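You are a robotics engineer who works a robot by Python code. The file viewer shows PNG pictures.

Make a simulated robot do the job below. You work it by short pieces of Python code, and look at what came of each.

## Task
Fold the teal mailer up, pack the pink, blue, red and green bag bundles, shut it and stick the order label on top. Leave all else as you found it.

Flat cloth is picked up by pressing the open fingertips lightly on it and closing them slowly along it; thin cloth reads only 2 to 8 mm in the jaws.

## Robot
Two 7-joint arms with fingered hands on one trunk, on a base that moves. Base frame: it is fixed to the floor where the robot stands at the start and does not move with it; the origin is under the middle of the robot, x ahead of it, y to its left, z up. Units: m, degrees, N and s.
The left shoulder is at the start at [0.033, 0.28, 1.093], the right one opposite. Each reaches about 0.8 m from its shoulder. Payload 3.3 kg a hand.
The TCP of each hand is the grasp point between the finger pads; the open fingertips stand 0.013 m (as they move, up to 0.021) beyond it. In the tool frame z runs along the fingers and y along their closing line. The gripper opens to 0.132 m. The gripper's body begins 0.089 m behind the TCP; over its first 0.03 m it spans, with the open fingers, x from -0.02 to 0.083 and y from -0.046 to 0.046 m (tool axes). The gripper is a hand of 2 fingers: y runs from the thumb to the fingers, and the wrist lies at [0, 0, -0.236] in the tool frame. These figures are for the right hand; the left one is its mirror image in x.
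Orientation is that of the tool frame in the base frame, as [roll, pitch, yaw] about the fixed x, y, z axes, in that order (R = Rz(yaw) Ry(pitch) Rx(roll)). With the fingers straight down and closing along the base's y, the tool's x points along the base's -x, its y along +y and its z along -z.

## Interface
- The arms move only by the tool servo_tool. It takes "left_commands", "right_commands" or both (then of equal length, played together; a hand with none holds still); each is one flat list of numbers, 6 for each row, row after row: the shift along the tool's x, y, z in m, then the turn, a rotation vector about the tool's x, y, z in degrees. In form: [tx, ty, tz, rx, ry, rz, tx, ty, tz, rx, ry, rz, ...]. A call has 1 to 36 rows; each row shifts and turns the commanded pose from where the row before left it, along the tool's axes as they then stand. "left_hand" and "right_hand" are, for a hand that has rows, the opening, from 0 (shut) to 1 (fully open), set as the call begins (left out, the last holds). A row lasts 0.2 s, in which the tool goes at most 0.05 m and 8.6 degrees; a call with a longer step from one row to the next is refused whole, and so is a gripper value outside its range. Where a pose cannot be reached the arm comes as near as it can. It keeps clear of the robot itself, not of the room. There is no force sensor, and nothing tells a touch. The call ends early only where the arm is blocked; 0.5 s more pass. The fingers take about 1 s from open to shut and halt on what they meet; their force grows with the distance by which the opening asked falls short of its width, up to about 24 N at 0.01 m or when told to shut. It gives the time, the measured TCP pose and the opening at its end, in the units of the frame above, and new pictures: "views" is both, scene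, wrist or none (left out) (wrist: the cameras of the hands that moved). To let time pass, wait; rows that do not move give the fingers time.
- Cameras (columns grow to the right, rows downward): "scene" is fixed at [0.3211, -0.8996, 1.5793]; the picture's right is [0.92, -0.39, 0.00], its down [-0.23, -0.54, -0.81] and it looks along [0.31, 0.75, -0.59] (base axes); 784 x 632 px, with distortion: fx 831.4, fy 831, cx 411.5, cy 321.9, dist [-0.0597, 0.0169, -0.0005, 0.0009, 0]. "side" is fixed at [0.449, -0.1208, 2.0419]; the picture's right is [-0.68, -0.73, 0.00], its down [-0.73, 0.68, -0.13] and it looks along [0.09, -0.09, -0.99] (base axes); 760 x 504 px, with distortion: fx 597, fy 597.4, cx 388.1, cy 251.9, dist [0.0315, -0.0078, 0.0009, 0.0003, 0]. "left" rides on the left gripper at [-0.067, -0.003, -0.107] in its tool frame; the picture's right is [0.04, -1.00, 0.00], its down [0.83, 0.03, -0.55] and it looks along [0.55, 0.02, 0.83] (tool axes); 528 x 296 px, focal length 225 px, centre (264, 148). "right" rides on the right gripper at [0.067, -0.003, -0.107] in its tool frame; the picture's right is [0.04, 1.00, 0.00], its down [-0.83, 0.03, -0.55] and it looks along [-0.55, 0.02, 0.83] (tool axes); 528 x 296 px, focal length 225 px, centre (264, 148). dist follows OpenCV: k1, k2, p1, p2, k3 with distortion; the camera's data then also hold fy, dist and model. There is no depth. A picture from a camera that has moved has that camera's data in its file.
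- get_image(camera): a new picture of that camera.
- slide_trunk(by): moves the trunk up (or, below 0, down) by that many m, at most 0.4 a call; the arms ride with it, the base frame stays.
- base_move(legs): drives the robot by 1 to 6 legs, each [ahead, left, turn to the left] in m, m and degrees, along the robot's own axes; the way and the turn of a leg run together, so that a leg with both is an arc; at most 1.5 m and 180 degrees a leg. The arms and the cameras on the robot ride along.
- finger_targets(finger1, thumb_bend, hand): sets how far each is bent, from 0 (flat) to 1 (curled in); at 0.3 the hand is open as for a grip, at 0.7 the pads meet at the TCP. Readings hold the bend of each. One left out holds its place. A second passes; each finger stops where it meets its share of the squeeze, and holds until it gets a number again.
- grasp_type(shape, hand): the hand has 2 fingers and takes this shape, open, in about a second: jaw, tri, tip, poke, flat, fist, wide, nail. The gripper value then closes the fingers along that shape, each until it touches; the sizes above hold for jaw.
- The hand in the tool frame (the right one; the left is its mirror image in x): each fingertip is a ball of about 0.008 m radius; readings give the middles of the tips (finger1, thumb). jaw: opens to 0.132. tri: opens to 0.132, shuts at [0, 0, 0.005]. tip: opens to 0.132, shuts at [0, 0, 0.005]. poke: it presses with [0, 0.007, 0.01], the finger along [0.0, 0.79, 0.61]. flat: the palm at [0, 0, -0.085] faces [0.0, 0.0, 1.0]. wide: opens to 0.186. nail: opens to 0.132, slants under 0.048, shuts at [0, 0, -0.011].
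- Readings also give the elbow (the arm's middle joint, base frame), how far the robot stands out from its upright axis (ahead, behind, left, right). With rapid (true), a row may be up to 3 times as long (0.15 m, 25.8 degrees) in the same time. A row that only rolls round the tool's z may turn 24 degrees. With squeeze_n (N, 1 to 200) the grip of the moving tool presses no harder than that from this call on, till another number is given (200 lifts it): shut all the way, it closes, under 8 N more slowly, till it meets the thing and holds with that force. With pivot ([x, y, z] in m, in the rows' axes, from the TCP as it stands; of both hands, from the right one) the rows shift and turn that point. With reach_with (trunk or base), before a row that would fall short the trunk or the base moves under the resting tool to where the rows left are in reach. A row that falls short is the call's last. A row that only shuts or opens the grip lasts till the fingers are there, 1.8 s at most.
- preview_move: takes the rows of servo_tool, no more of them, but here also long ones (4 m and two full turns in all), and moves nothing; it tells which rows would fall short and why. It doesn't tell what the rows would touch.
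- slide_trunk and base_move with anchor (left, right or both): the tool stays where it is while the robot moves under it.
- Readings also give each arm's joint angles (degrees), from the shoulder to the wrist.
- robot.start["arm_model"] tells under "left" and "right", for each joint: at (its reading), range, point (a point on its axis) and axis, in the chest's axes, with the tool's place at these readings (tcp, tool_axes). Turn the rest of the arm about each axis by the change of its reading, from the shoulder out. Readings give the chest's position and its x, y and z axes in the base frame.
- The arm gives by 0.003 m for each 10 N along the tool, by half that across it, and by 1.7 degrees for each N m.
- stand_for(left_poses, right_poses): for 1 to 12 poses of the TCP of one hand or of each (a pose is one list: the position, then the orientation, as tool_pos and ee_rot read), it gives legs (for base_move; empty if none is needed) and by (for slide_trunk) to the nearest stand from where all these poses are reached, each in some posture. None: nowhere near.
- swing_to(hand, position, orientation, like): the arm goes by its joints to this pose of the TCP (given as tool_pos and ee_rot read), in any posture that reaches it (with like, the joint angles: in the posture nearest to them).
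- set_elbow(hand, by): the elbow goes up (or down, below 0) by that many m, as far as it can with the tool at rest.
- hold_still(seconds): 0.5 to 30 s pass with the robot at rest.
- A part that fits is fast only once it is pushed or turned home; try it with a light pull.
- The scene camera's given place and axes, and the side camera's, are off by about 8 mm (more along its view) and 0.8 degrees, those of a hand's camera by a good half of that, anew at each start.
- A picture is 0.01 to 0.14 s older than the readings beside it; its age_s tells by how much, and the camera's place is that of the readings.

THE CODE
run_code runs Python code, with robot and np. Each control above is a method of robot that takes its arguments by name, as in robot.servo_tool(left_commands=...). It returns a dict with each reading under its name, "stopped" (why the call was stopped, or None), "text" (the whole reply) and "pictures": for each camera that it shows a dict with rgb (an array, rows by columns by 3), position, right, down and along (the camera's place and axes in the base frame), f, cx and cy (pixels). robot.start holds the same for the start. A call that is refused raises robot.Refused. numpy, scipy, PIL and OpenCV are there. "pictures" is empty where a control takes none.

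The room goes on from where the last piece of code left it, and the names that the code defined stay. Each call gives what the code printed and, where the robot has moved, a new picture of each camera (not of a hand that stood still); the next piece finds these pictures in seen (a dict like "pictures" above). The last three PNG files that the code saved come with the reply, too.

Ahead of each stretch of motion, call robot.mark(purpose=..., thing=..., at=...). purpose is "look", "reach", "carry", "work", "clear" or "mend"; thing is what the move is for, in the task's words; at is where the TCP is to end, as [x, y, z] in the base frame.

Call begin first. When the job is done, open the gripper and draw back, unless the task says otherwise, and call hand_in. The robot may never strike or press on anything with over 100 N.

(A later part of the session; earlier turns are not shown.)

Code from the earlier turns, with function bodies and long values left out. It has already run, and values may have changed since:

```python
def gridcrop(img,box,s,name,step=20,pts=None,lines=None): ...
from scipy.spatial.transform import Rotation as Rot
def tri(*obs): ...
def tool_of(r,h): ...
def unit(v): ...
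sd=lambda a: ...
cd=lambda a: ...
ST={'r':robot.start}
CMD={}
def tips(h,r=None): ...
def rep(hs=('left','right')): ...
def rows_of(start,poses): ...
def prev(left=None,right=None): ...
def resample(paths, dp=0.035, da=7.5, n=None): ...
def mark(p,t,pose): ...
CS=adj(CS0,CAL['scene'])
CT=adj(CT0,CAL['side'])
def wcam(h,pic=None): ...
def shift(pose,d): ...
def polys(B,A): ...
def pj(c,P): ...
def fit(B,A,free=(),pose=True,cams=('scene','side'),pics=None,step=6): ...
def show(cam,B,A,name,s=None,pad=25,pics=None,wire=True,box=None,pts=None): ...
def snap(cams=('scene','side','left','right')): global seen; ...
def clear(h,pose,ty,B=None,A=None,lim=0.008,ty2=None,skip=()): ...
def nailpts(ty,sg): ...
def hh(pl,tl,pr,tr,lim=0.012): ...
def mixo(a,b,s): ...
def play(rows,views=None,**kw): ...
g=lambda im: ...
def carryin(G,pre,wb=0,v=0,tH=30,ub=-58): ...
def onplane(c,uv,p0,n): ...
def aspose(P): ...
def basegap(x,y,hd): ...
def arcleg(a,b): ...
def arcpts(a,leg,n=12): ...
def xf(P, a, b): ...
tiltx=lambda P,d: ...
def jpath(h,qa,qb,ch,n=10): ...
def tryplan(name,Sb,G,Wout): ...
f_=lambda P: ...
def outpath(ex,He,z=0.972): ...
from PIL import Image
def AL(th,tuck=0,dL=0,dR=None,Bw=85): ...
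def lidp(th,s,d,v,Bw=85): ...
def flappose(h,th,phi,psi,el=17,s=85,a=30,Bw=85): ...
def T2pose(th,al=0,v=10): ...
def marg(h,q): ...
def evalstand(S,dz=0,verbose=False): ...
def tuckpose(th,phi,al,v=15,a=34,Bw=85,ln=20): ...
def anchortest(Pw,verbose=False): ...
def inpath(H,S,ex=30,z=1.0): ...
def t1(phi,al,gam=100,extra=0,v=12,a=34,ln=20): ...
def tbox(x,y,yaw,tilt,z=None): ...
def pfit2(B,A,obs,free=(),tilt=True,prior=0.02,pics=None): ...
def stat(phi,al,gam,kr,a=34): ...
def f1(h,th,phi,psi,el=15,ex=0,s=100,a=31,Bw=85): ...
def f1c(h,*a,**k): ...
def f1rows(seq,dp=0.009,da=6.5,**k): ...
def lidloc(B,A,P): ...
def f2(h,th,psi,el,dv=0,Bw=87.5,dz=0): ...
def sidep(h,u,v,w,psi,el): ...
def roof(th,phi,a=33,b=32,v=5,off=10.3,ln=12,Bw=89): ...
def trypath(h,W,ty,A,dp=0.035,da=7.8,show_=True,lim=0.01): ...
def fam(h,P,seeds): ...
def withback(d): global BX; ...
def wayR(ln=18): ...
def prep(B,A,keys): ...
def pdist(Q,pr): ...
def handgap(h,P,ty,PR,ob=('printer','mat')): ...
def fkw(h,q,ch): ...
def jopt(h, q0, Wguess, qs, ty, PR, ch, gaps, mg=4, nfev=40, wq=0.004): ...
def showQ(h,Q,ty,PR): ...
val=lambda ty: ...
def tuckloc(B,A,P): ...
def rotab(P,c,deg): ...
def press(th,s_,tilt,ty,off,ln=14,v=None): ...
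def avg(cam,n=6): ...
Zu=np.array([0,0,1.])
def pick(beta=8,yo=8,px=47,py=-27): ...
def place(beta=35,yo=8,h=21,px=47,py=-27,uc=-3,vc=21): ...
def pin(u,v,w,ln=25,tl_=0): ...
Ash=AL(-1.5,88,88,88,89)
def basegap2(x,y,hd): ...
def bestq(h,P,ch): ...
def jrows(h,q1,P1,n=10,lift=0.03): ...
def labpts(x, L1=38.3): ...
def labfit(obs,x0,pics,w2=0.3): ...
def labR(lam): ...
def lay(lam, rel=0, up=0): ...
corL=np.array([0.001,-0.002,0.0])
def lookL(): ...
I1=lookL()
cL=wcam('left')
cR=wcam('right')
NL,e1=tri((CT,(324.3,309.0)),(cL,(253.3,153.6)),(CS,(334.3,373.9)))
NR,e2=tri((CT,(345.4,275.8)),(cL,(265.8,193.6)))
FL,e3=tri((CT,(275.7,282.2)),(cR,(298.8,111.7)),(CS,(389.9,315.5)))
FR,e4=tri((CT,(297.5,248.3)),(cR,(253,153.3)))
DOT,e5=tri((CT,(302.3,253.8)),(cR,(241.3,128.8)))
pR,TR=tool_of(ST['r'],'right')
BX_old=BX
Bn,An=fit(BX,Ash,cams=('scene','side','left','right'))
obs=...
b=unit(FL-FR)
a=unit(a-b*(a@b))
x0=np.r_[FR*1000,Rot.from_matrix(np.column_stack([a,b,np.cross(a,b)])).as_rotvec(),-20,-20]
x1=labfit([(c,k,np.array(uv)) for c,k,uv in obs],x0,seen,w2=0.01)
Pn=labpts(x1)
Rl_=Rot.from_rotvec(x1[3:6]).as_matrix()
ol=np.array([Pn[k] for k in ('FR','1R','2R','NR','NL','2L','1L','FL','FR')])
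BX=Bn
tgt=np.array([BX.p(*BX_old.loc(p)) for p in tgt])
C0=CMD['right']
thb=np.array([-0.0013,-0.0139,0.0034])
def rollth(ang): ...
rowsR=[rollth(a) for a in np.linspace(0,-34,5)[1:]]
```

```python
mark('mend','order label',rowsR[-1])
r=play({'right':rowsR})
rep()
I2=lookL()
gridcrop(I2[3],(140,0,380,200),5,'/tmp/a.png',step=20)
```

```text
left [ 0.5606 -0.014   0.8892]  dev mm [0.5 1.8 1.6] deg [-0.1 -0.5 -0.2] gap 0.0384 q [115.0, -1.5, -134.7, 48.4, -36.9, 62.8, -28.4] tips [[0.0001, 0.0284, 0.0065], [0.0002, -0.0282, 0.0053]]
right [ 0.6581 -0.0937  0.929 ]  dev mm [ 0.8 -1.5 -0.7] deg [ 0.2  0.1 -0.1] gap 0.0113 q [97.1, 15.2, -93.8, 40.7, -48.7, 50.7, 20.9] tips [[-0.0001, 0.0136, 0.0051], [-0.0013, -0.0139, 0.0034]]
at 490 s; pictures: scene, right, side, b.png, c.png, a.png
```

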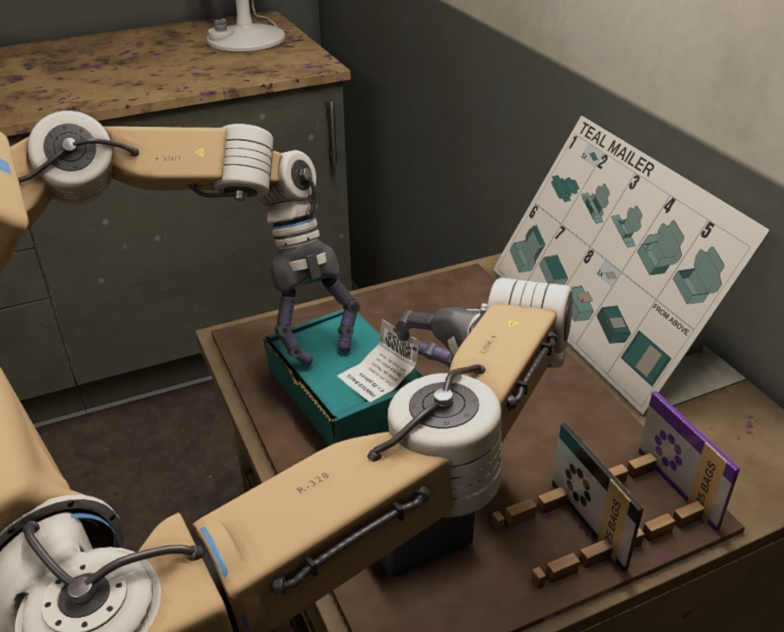

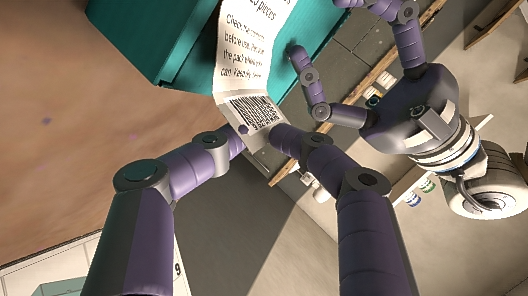

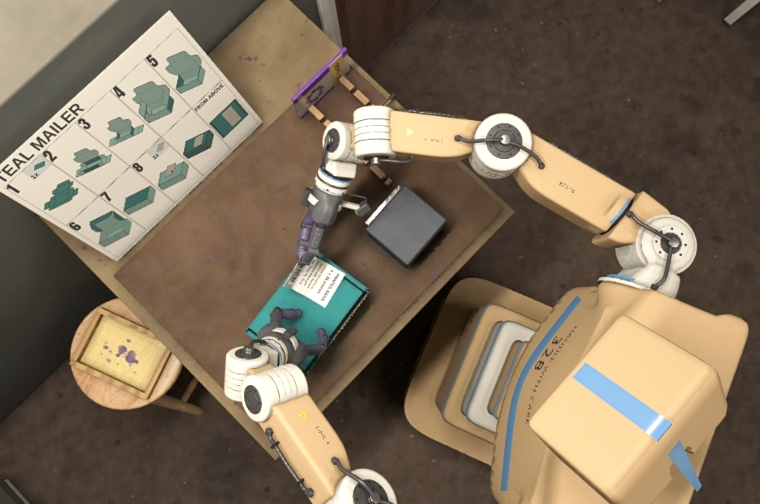

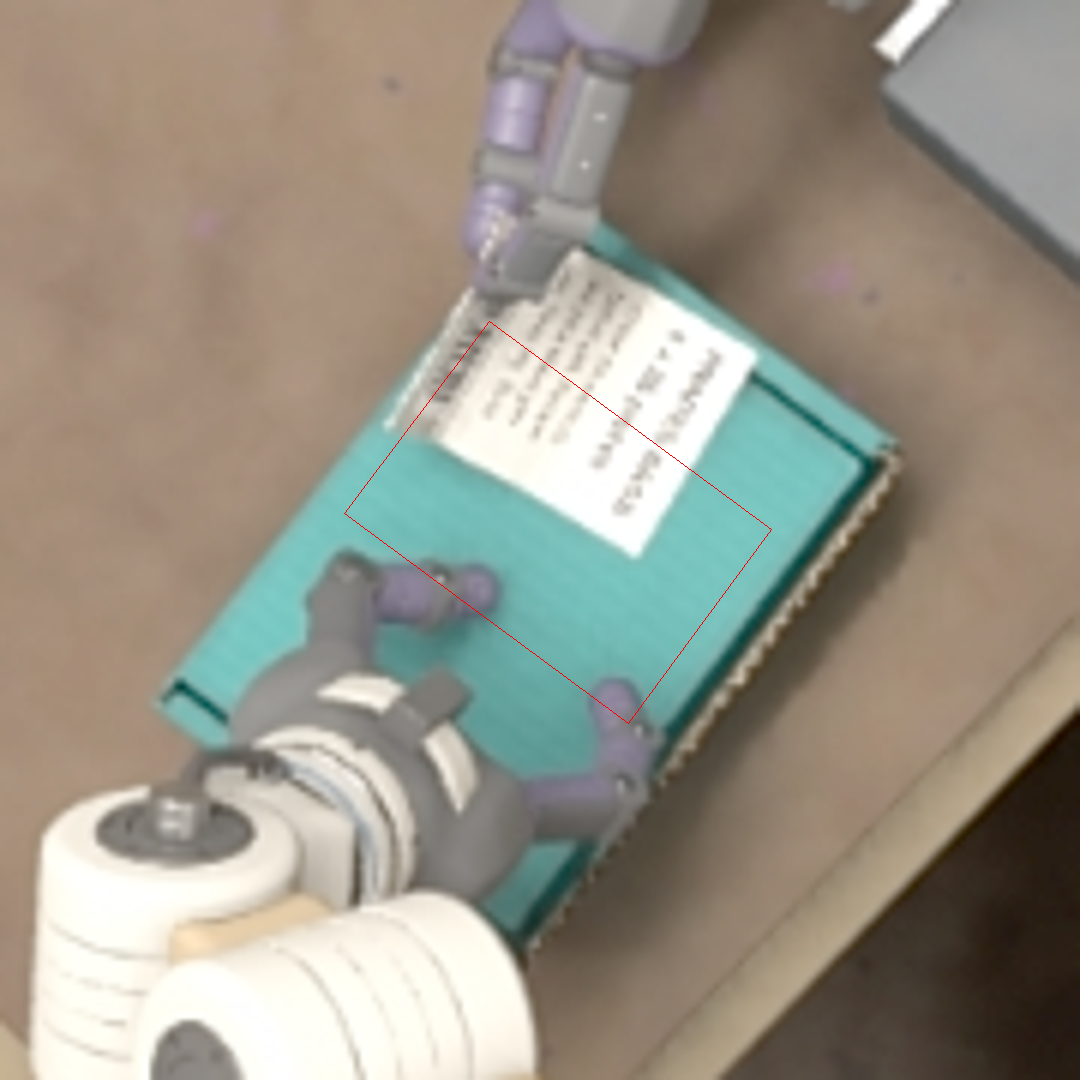

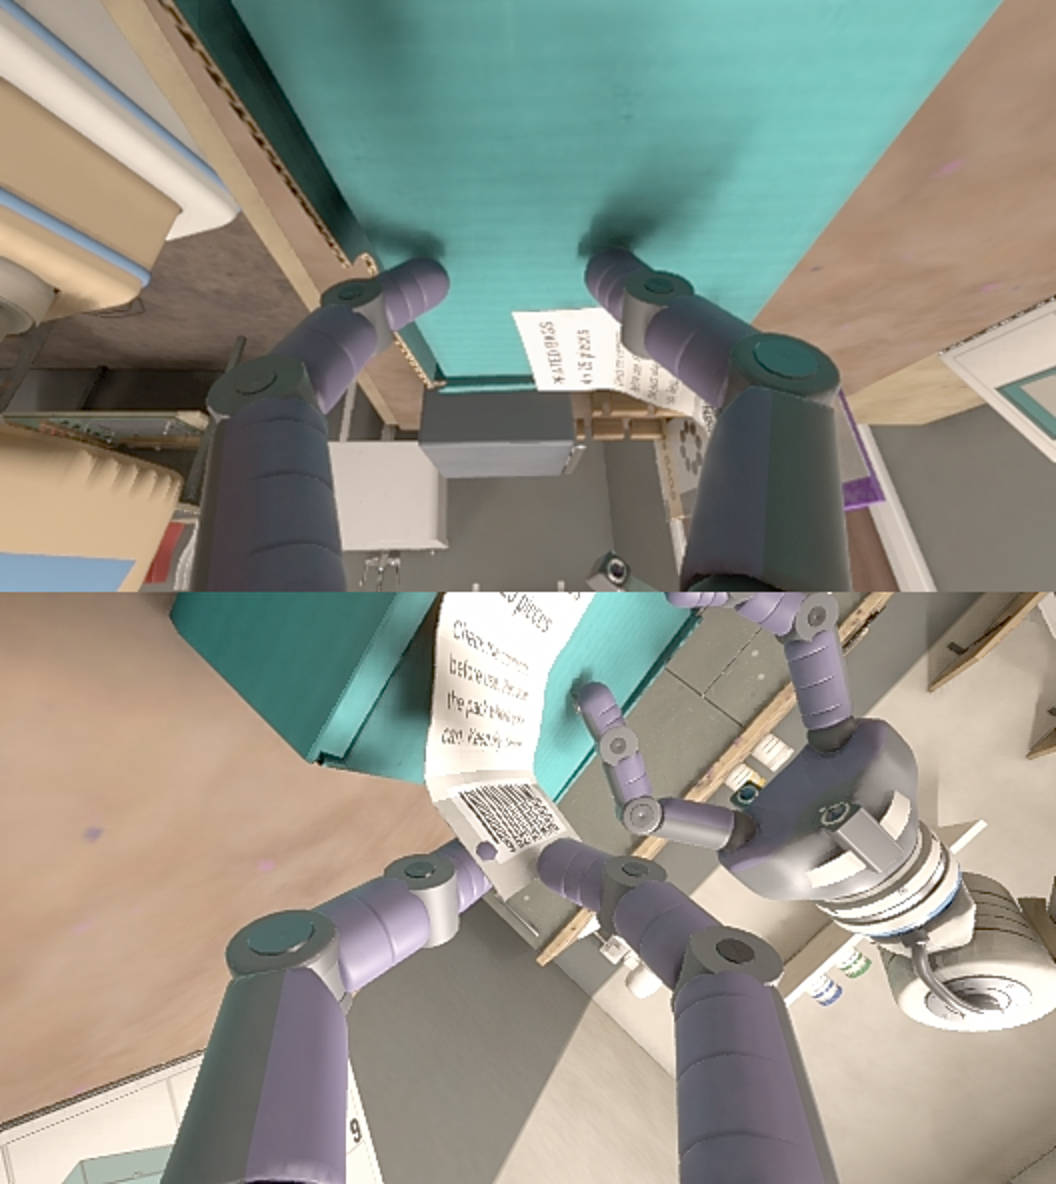

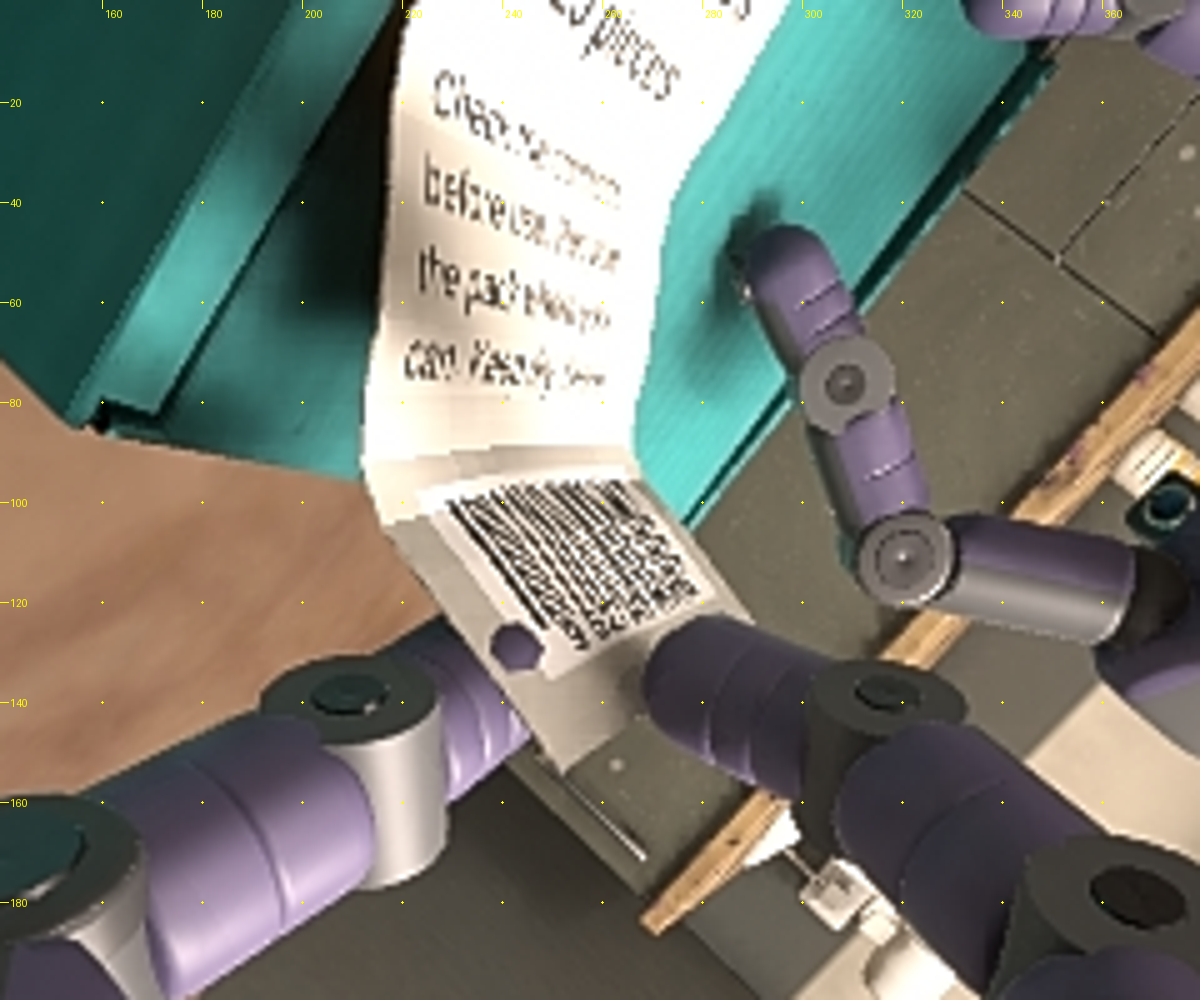

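```python
s=snap()
def pair(a,b,box,sc,name,gam=True):
    ims=[]
    for im in (a,b):
        gridcrop(g(im) if gam else im,box,sc,'/tmp/_t.png',step=20);ims.append(np.array(Image.open('/tmp/_t.png')))
    Image.fromarray(np.hstack(ims) if ims[0].shape[1]<ims[0].shape[0]*1.3 else np.vstack(ims)).save(name)
pair(I1[1],I2[1],(270,240,360,320),9,'/tmp/a.png',False)
pair(I1[2],I2[2],(240,135,370,230),8,'/tmp/b.png',False)
gridcrop(g(I2[0]),(325,300,445,415),10,'/tmp/c.png',step=20)
```

```text
at 490 s; pictures: _t.png, b.png, c.png
```

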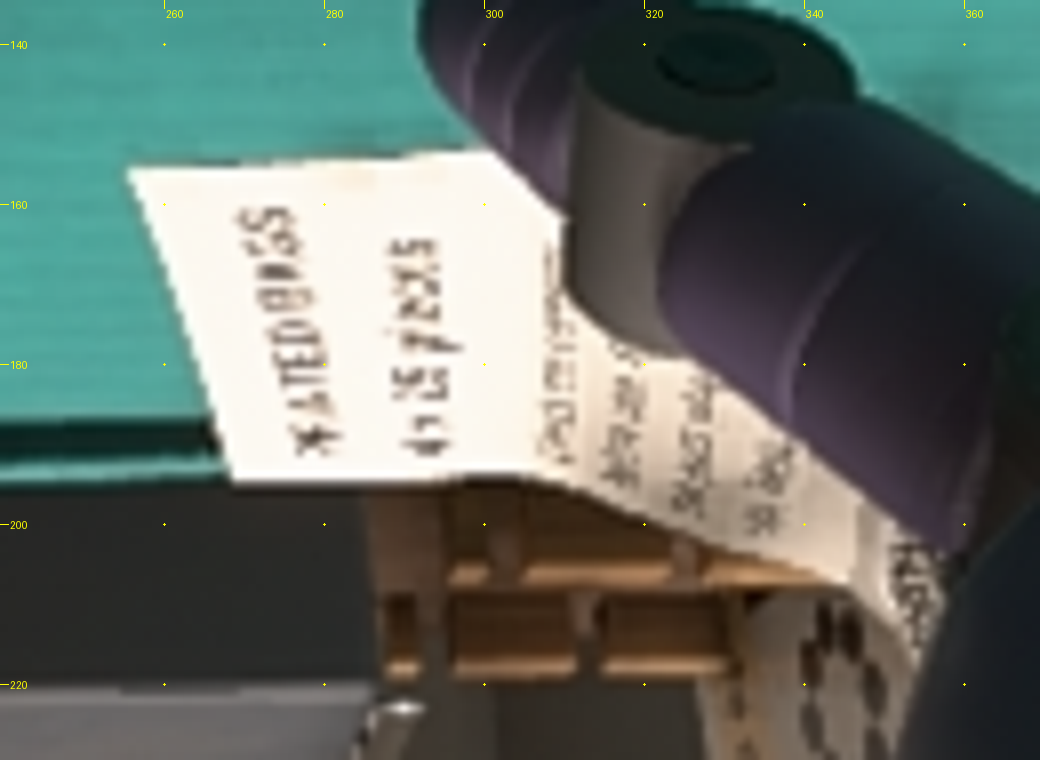

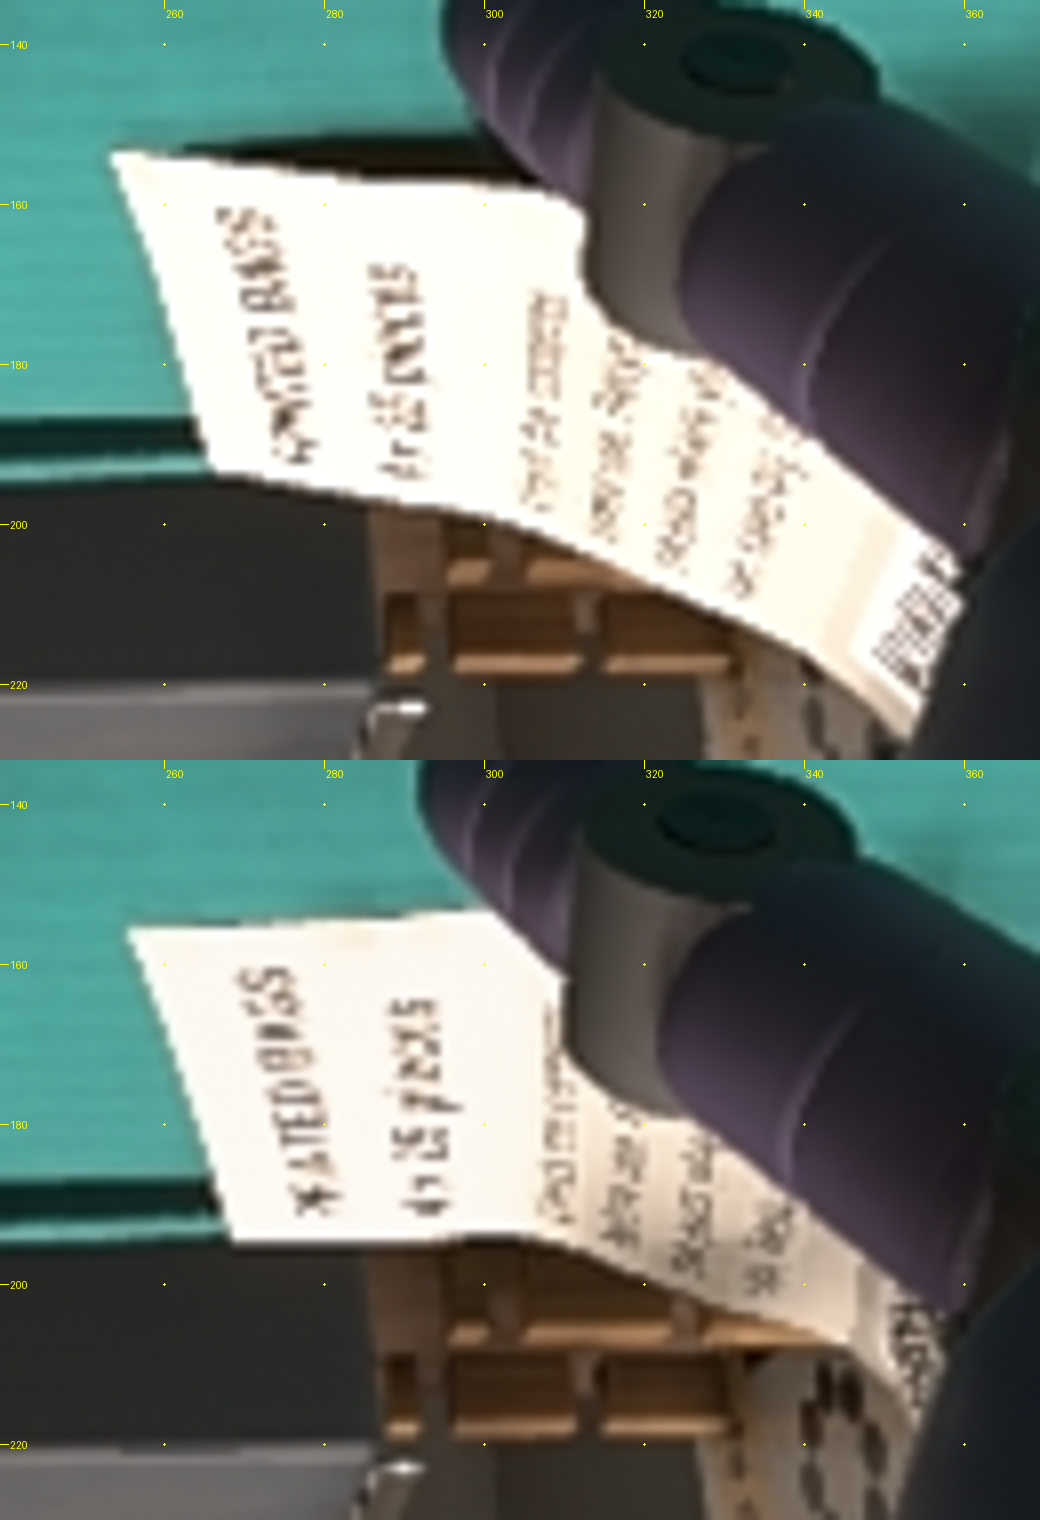

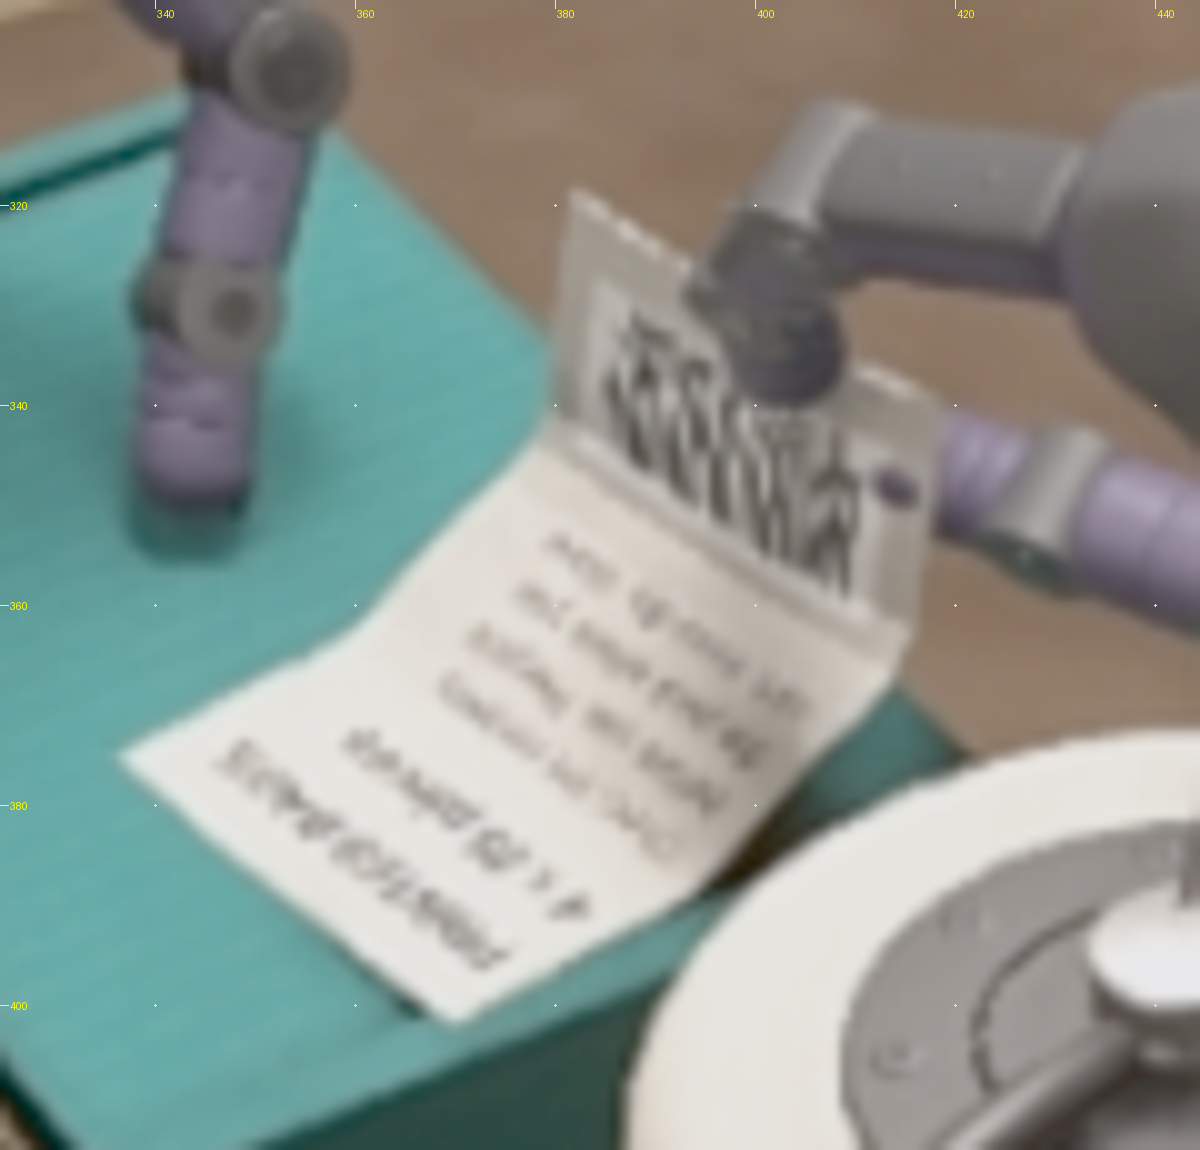

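```python
rowsR=[rollth(a) for a in np.linspace(-34,0,5)[1:]]
mark('mend','order label',rowsR[-1])
r=play({'right':rowsR})
rep()
I3=lookL()
pair(I1[2],I3[2],(240,135,370,230),8,'/tmp/_b.png',False)
Image.open('/tmp/_b.png').save('/tmp/b.png')
gridcrop(I3[3],(120,0,360,200),5,'/tmp/a.png',step=20)
gridcrop(I3[1],(260,235,370,330),10,'/tmp/c.png',step=20)
```

```text
left [ 0.5613 -0.0147  0.8888]  dev mm [1.2 1.1 1.2] deg [-0.1 -0.4 -0.3] gap 0.0412 q [114.9, -1.6, -134.7, 48.3, -36.9, 62.9, -28.4] tips [[0.0001, 0.0284, 0.0065], [-0.0005, -0.0285, 0.0038]]
right [ 0.667  -0.09    0.9315]  dev mm [ 2.9 -1.7 -0.5] deg [-0.1  0.1 -0.1] gap 0.0097 q [98.0, 6.9, -97.9, 24.1, -54.1, 59.2, 47.7] tips [[-0.0001, 0.0136, 0.0051], [0.0001, -0.0141, 0.0049]]
at 491 s; pictures: scene, right, side, b.png, a.png, c.png
```

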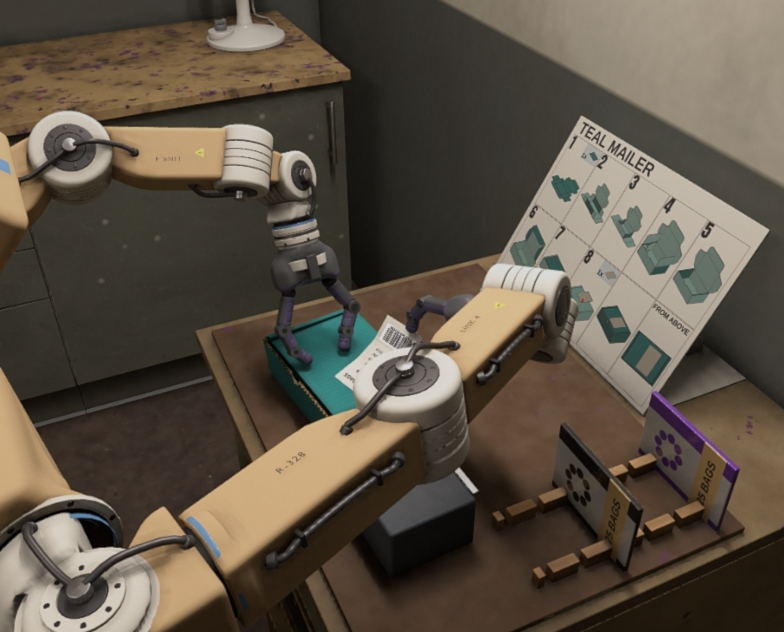

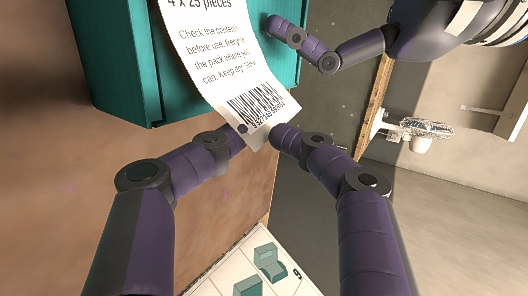

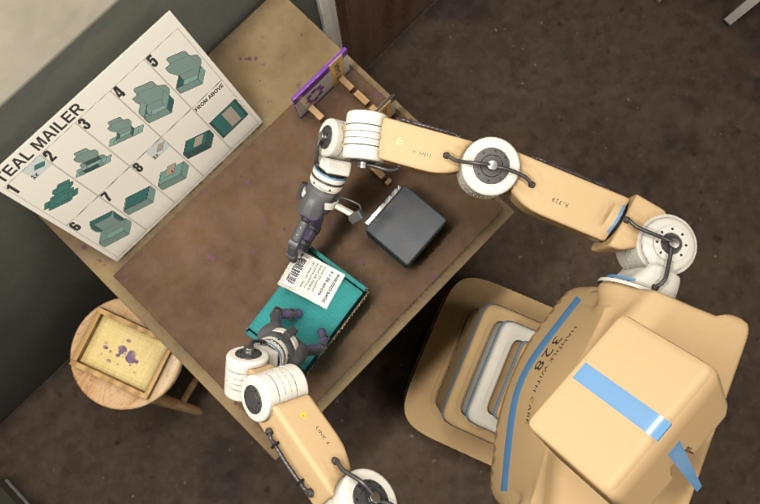

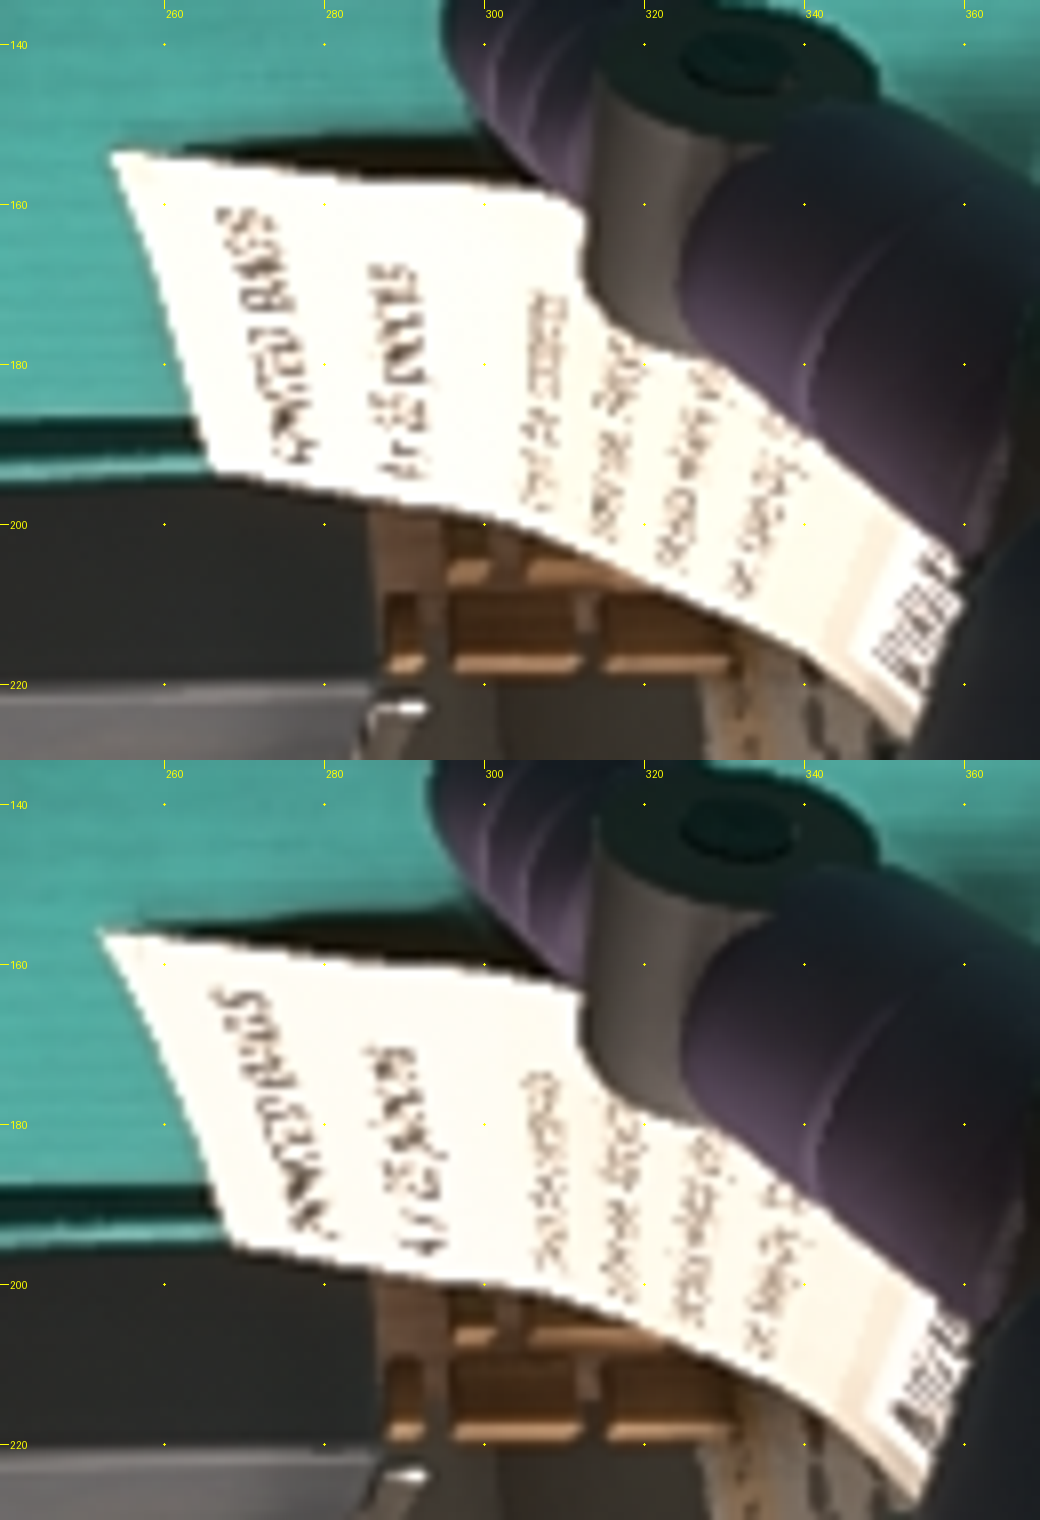

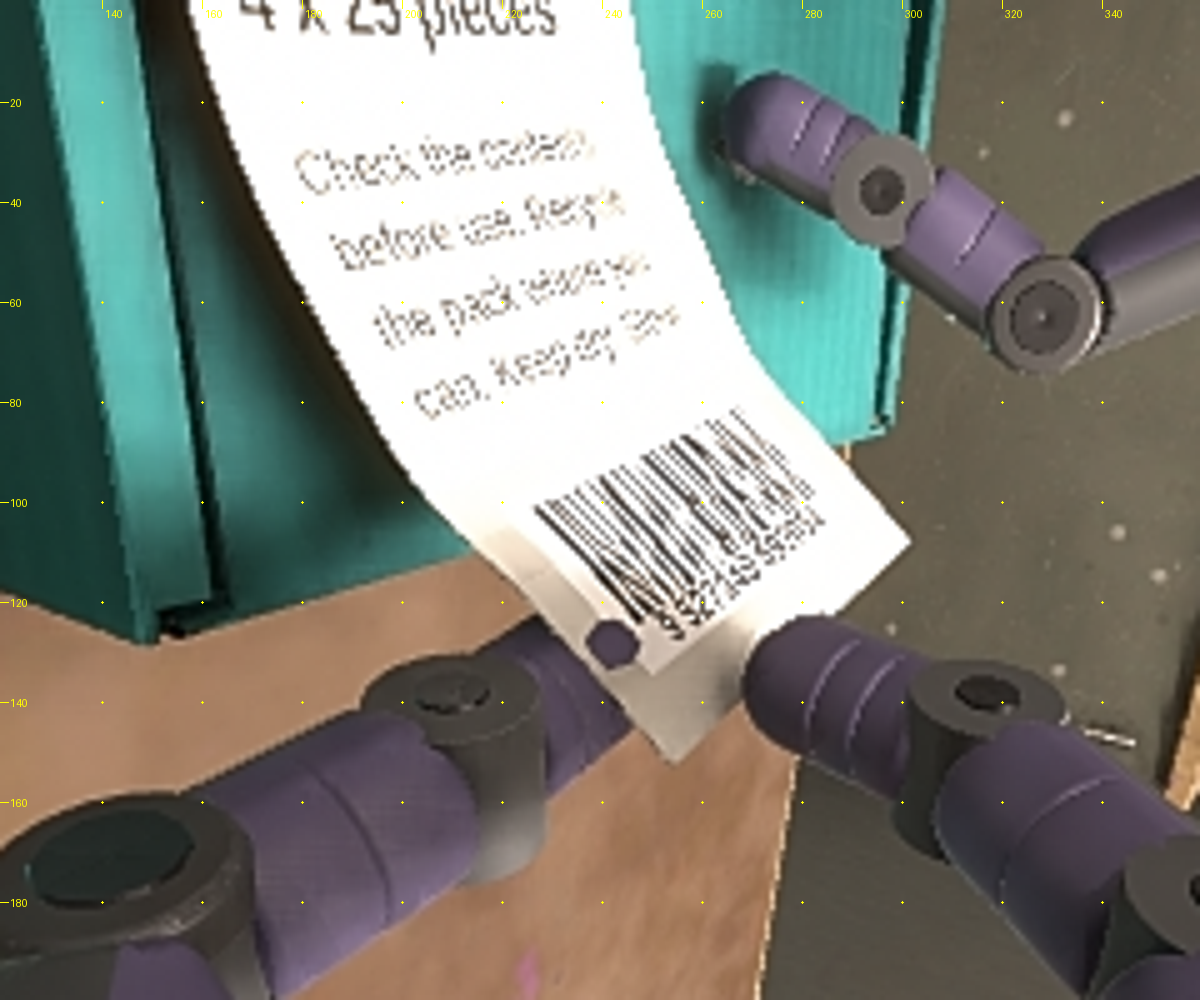

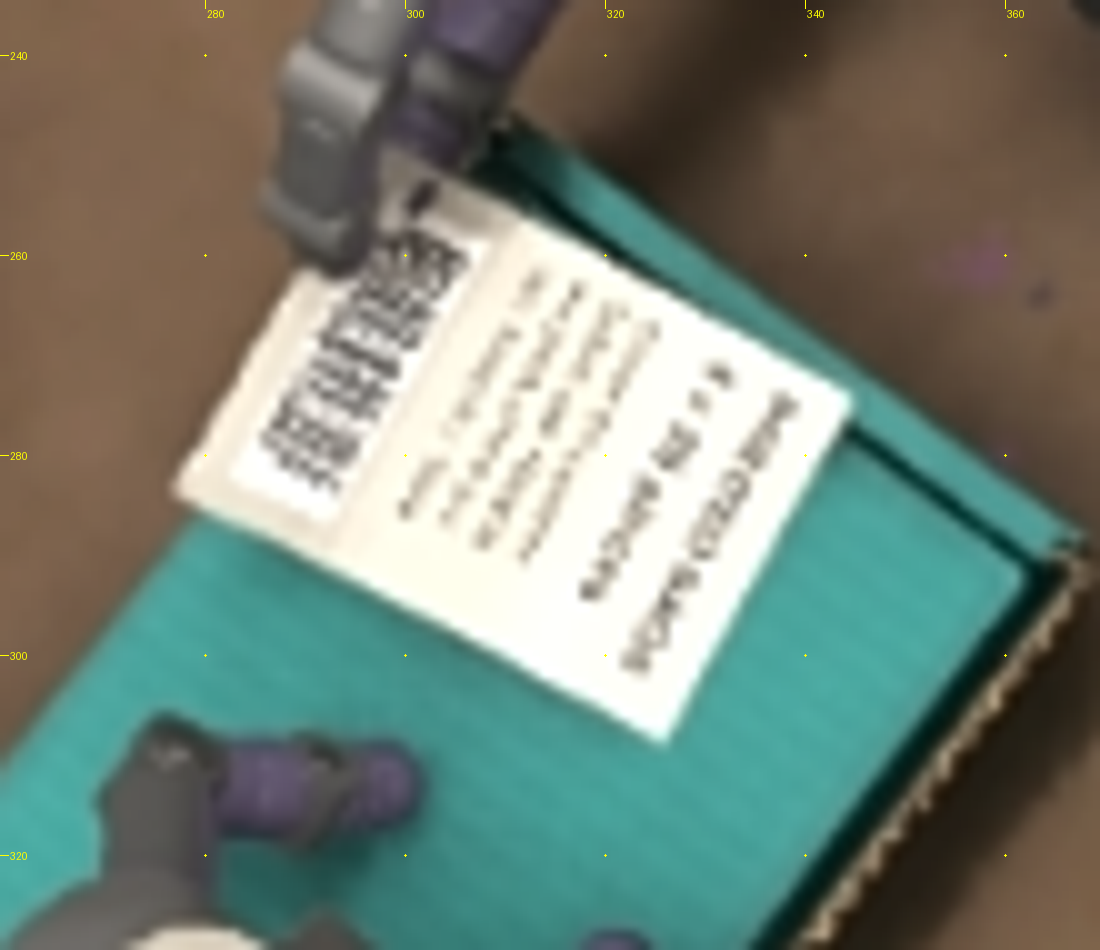

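```python
s=snap()
rep()
obs=[('side','NL',(326.0,309.0)),('left','NL',(252.0,155.8)),('side','NR',(345.1,275.0)),('left','NR',(268.3,195.0)),
('side','FL',(276.4,283.4)),('right','FL',(301.5,107.7)),('right','FR',(254.6,152.2)),
('right','1R',(203,98)),('right','1L',(270,71)),('left','2R',(306,200.5))]
x2=labfit([(c,k,np.array(uv)) for c,k,uv in obs],x1,seen,w2=0.02)
Pn=labpts(x2);pR,TR=tool_of(ST['r'],'right')
for k,v in Pn.items(): print(k,BX.loc(v).round(1),'tool',((v-pR)@TR*1000).round(1))
Rl_=Rot.from_rotvec(x2[3:6]).as_matrix();print('axes in tool',(TR.T@Rl_).round(3));print('axes in box',(BX.R.T@Rl_).round(3))
for nm,t in zip(('f','t'),tips('right')): print(nm,((t-Pn['FR'])@Rl_*1000).round(1),BX.loc(t).round(1))
print('tipsL',[BX.loc(t).round(1) for t in tips('left')])
print([BX.loc(p).round(1) for p in tgt])
ol=np.array([Pn[k] for k in ('FR','1R','2R','NR','NL','2L','1L','FL','FR')])
gridcrop(avg('right'),(120,0,340,180),5,'/tmp/a.png',step=0,lines=[pj(wcam('right'),ol)])
lidP=polys(BX,Ash)['lid']
gridcrop(g(avg('side')),(235,235,380,385),7,'/tmp/b.png',step=0,lines=[pj(CT,ol),pj(CT,tgt),pj(CT,np.vstack([lidP,lidP[:1]]))])
gridcrop(g(avg('scene')),(600,300,700,410),9,'/tmp/c.png',step=0)
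```

```text
left [ 0.5613 -0.0147  0.8888]  dev mm [1.2 1.1 1.2] deg [-0.1 -0.4 -0.3] gap 0.0412 q [114.9, -1.6, -134.7, 48.3, -36.9, 62.9, -28.4] tips [[0.0001, 0.0284, 0.0065], [-0.0005, -0.0285, 0.0038]]
right [ 0.667  -0.09    0.9315]  dev mm [ 2.9 -1.7 -0.5] deg [-0.1  0.1 -0.1] gap 0.0097 q [98.0, 6.9, -97.9, 24.1, -54.1, 59.2, 47.7] tips [[-0.0001, 0.0136, 0.0051], [0.0001, -0.0141, 0.0049]]
res [-0.3  0.2 -0.5 -1.2  1.3  0.  -1.   1.1  1.8  0.4  1.  -0.1 -0.3  1.2  0.7  0.7 -0.6  0.3 -0.8 -1.4  0.1 -0.1] bends [-18.2 -23.4]
FR [-70.4  87.4 125.6] tool [  0.4  -1.8 -10.8]
FL [-63.7  10.5 119.8] tool [-1.9 34.5 57.6]
1R [-46.4  91.7  96.1] tool [ 23.2 -28.7   4.3]
1L [-39.7  14.8  90.3] tool [20.9  7.6 72.6]
2R [-14.2  96.1  75.7] tool [ 54.5 -47.8  15.5]
2L [-7.5 19.2 69.9] tool [ 52.2 -11.5  83.8]
NR [23.5 99.8 69.8] tool [ 92.  -54.2  20.1]
NL [30.2 22.9 64. ] tool [ 89.7 -18.   88.4]
axes in tool [[ 0.595 -0.029 -0.803]
 [-0.702  0.469 -0.536]
 [ 0.392  0.883  0.258]]
axes in box [[ 0.628  0.087 -0.773]
 [ 0.113 -0.993 -0.019]
 [-0.77  -0.075 -0.634]]
f [-4.9 21.3 -3.8] [-68.7  65.8 130.2]
t [14.6  8.1 10.9] [-69.   80.8 106.9]
tipsL [array([ 48.5, -15. ,  73.2]), array([ -8.4, -14.4,  74.7])]
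[array([-59. ,  57.4,  62. ]), array([56. , 57.4, 59.7]), array([ 56. , -20. ,  59.7]), array([-59., -20.,  62.]), array([-59. ,  57.4,  62. ])]
at 491 s; pictures: a.png, b.png, c.png
```

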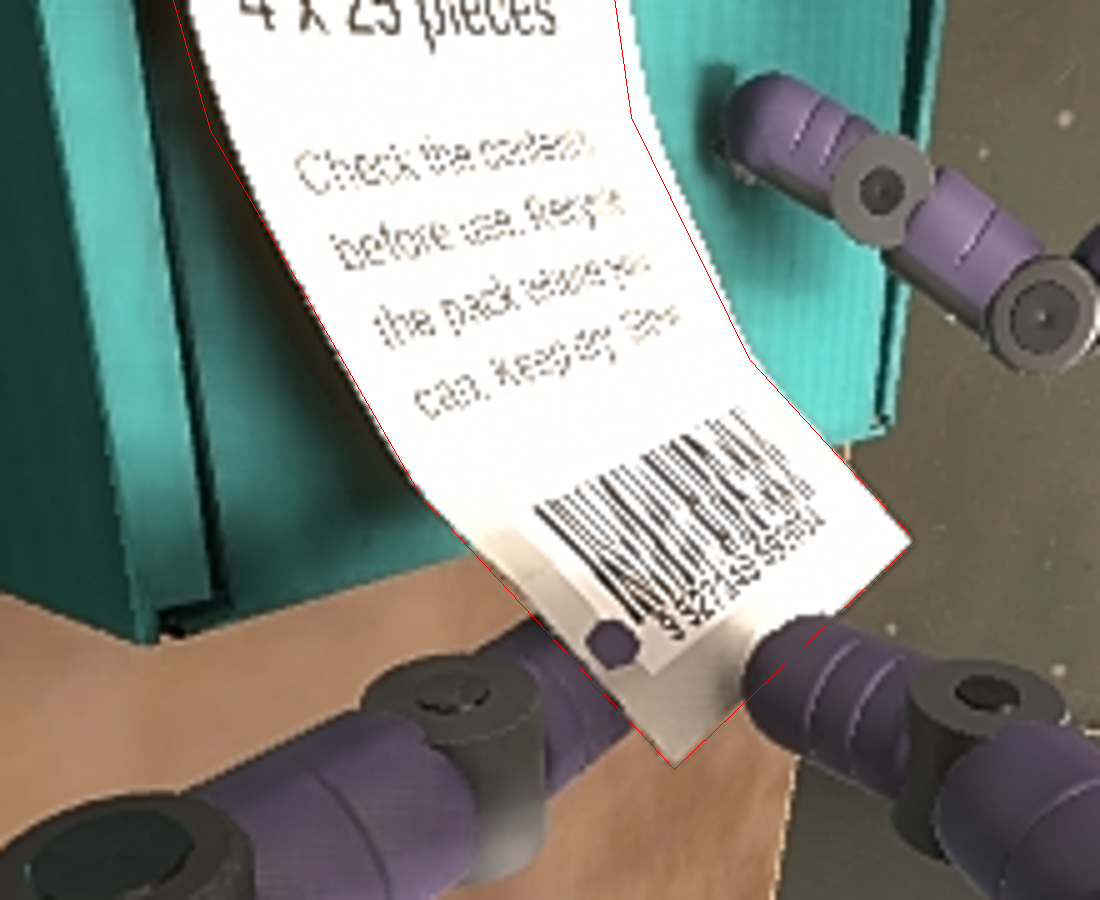

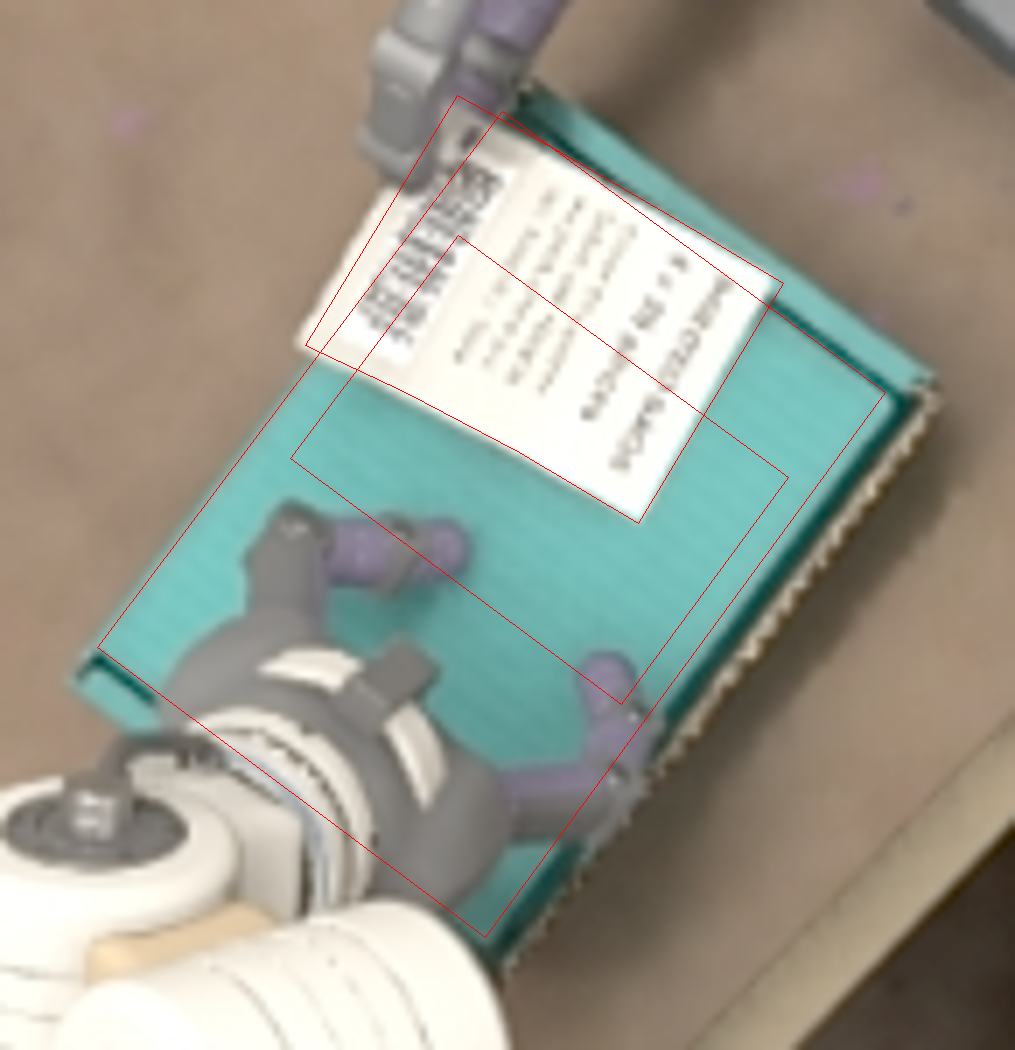

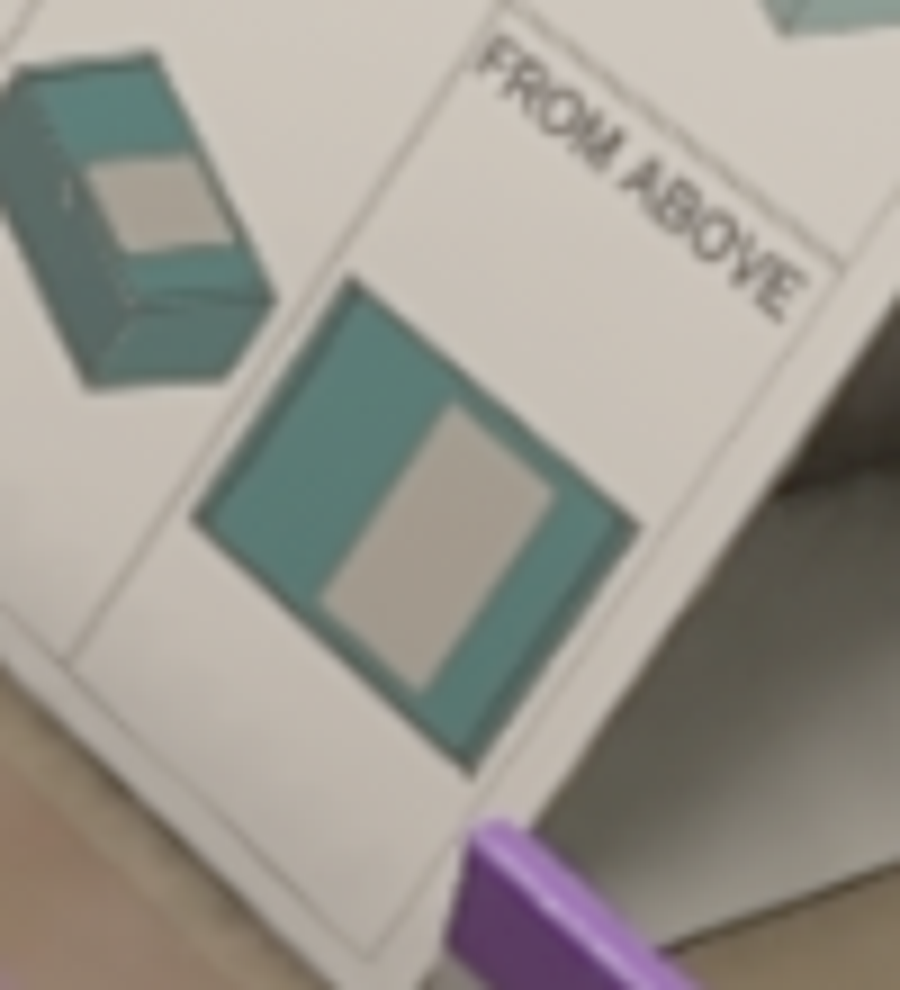

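```python
Rt2=TR.T@Rl_                      # far row axes in the right tool
FRt=(Pn['FR']-pR)@TR              # far-right corner in the right tool
corR2=np.array([-0.0018,0.0015,0.0])
def lay2(al,du=0,dv=0,h=1.5,yaw=0,tilt=0):
    a=BX.d(cd(al),0,-sd(al));b=BX.d(0,-1,0);R_=np.column_stack([a,b,np.cross(a,b)])
    R_=Rot.from_rotvec(Zu*np.radians(yaw)).as_matrix()@Rot.from_rotvec(BX.d(1,0,0)*np.radians(tilt)).as_matrix()@R_
    H=BX.p(-20.7+du,57.4+dv,64.3+h);fr=H-R_[:,0]*0.0383;T=R_@Rt2.T
    return (fr-T@FRt+corR2,T)
C0=CMD['right'];F=lay2(53,h=2.5,yaw=1)
print('now',BX.loc(C0[0]).round(1),'final',BX.loc(F[0]).round(1),'turn',np.degrees(Rot.from_matrix(F[1]@C0[1].T).as_rotvec()@BX.R).round(1))
d=BX.loc(F[0])-BX.loc(C0[0])
W1=(BX.p(*(BX.loc(C0[0])+d*[0.12,0.28,0.5])),mixo(C0[1],F[1],0.4))
W2=(BX.p(*(BX.loc(C0[0])+d*[0.93,1.0,0.66])),mixo(C0[1],F[1],0.95))
def pinL(u,v,w,tl_=-1,ln=25): return shift(pin(u,v,w,ln,tl_),corL)
L1=pinL(21,-17,90);L2=pinL(19,-4,97);L3=pinL(18,4,90)
print('left now',BX.loc(CMD['left'][0]).round(1),BX.loc(L1[0]).round(1))
rows=resample({'right':[C0,W1,W2,F],'left':[CMD['left'],L1,L2,L3]},dp=0.009)
print(len(rows['right']))
for a_,b_ in zip(rows['right'],rows['left']):
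    thc=a_[0]-corR2+a_[1]@np.array([0,-0.014,0.005]);nl=a_[0]-corR2+nailpts(14,-1)@a_[1].T
    print(BX.loc(thc).round(1),'nail w',[round(BX.loc(n)[2],1) for n in nl],clear('right',a_,0.014,BX,Ash,0.006),hh(b_,0.022,a_,0.014,0.03))
r=prev(left=rows['left'],right=rows['right'])
```

```text
now [-67.   75.1 121.9] final [-42.1  44.8  94. ] turn [-4.4  2.1 -4. ]
left now [ 21.4 -15.8  77.5] [ 20.3 -17.   94.5]
7
[-66.7  75.9 100.6] nail w [np.float64(90.8), np.float64(91.3)] [] 
[-65.3  71.6  93.8] nail w [np.float64(84.1), np.float64(84.6)] [] 
[-60.1  65.5  92.1] nail w [np.float64(82.6), np.float64(83.0)] [] 
[-54.6  59.4  90.9] nail w [np.float64(81.5), np.float64(81.8)] [] 
[-49.2  53.2  89.6] nail w [np.float64(80.4), np.float64(80.6)] [] 
[-44.9  48.8  86.6] nail w [np.float64(77.5), np.float64(77.6)] [] 
[-43.6  48.8  79.2] nail w [np.float64(70.2), np.float64(70.3)] [] 
every row is in reach
left fingertips at the last pose, as now bent (base frame): [[0.54, -0.042, 0.899], [0.595, -0.03, 0.9]]
right fingertips at the last pose, as now bent (base frame): [[0.633, -0.054, 0.913], [0.636, -0.067, 0.889]]
at 491 s; pictures: scene, side
```

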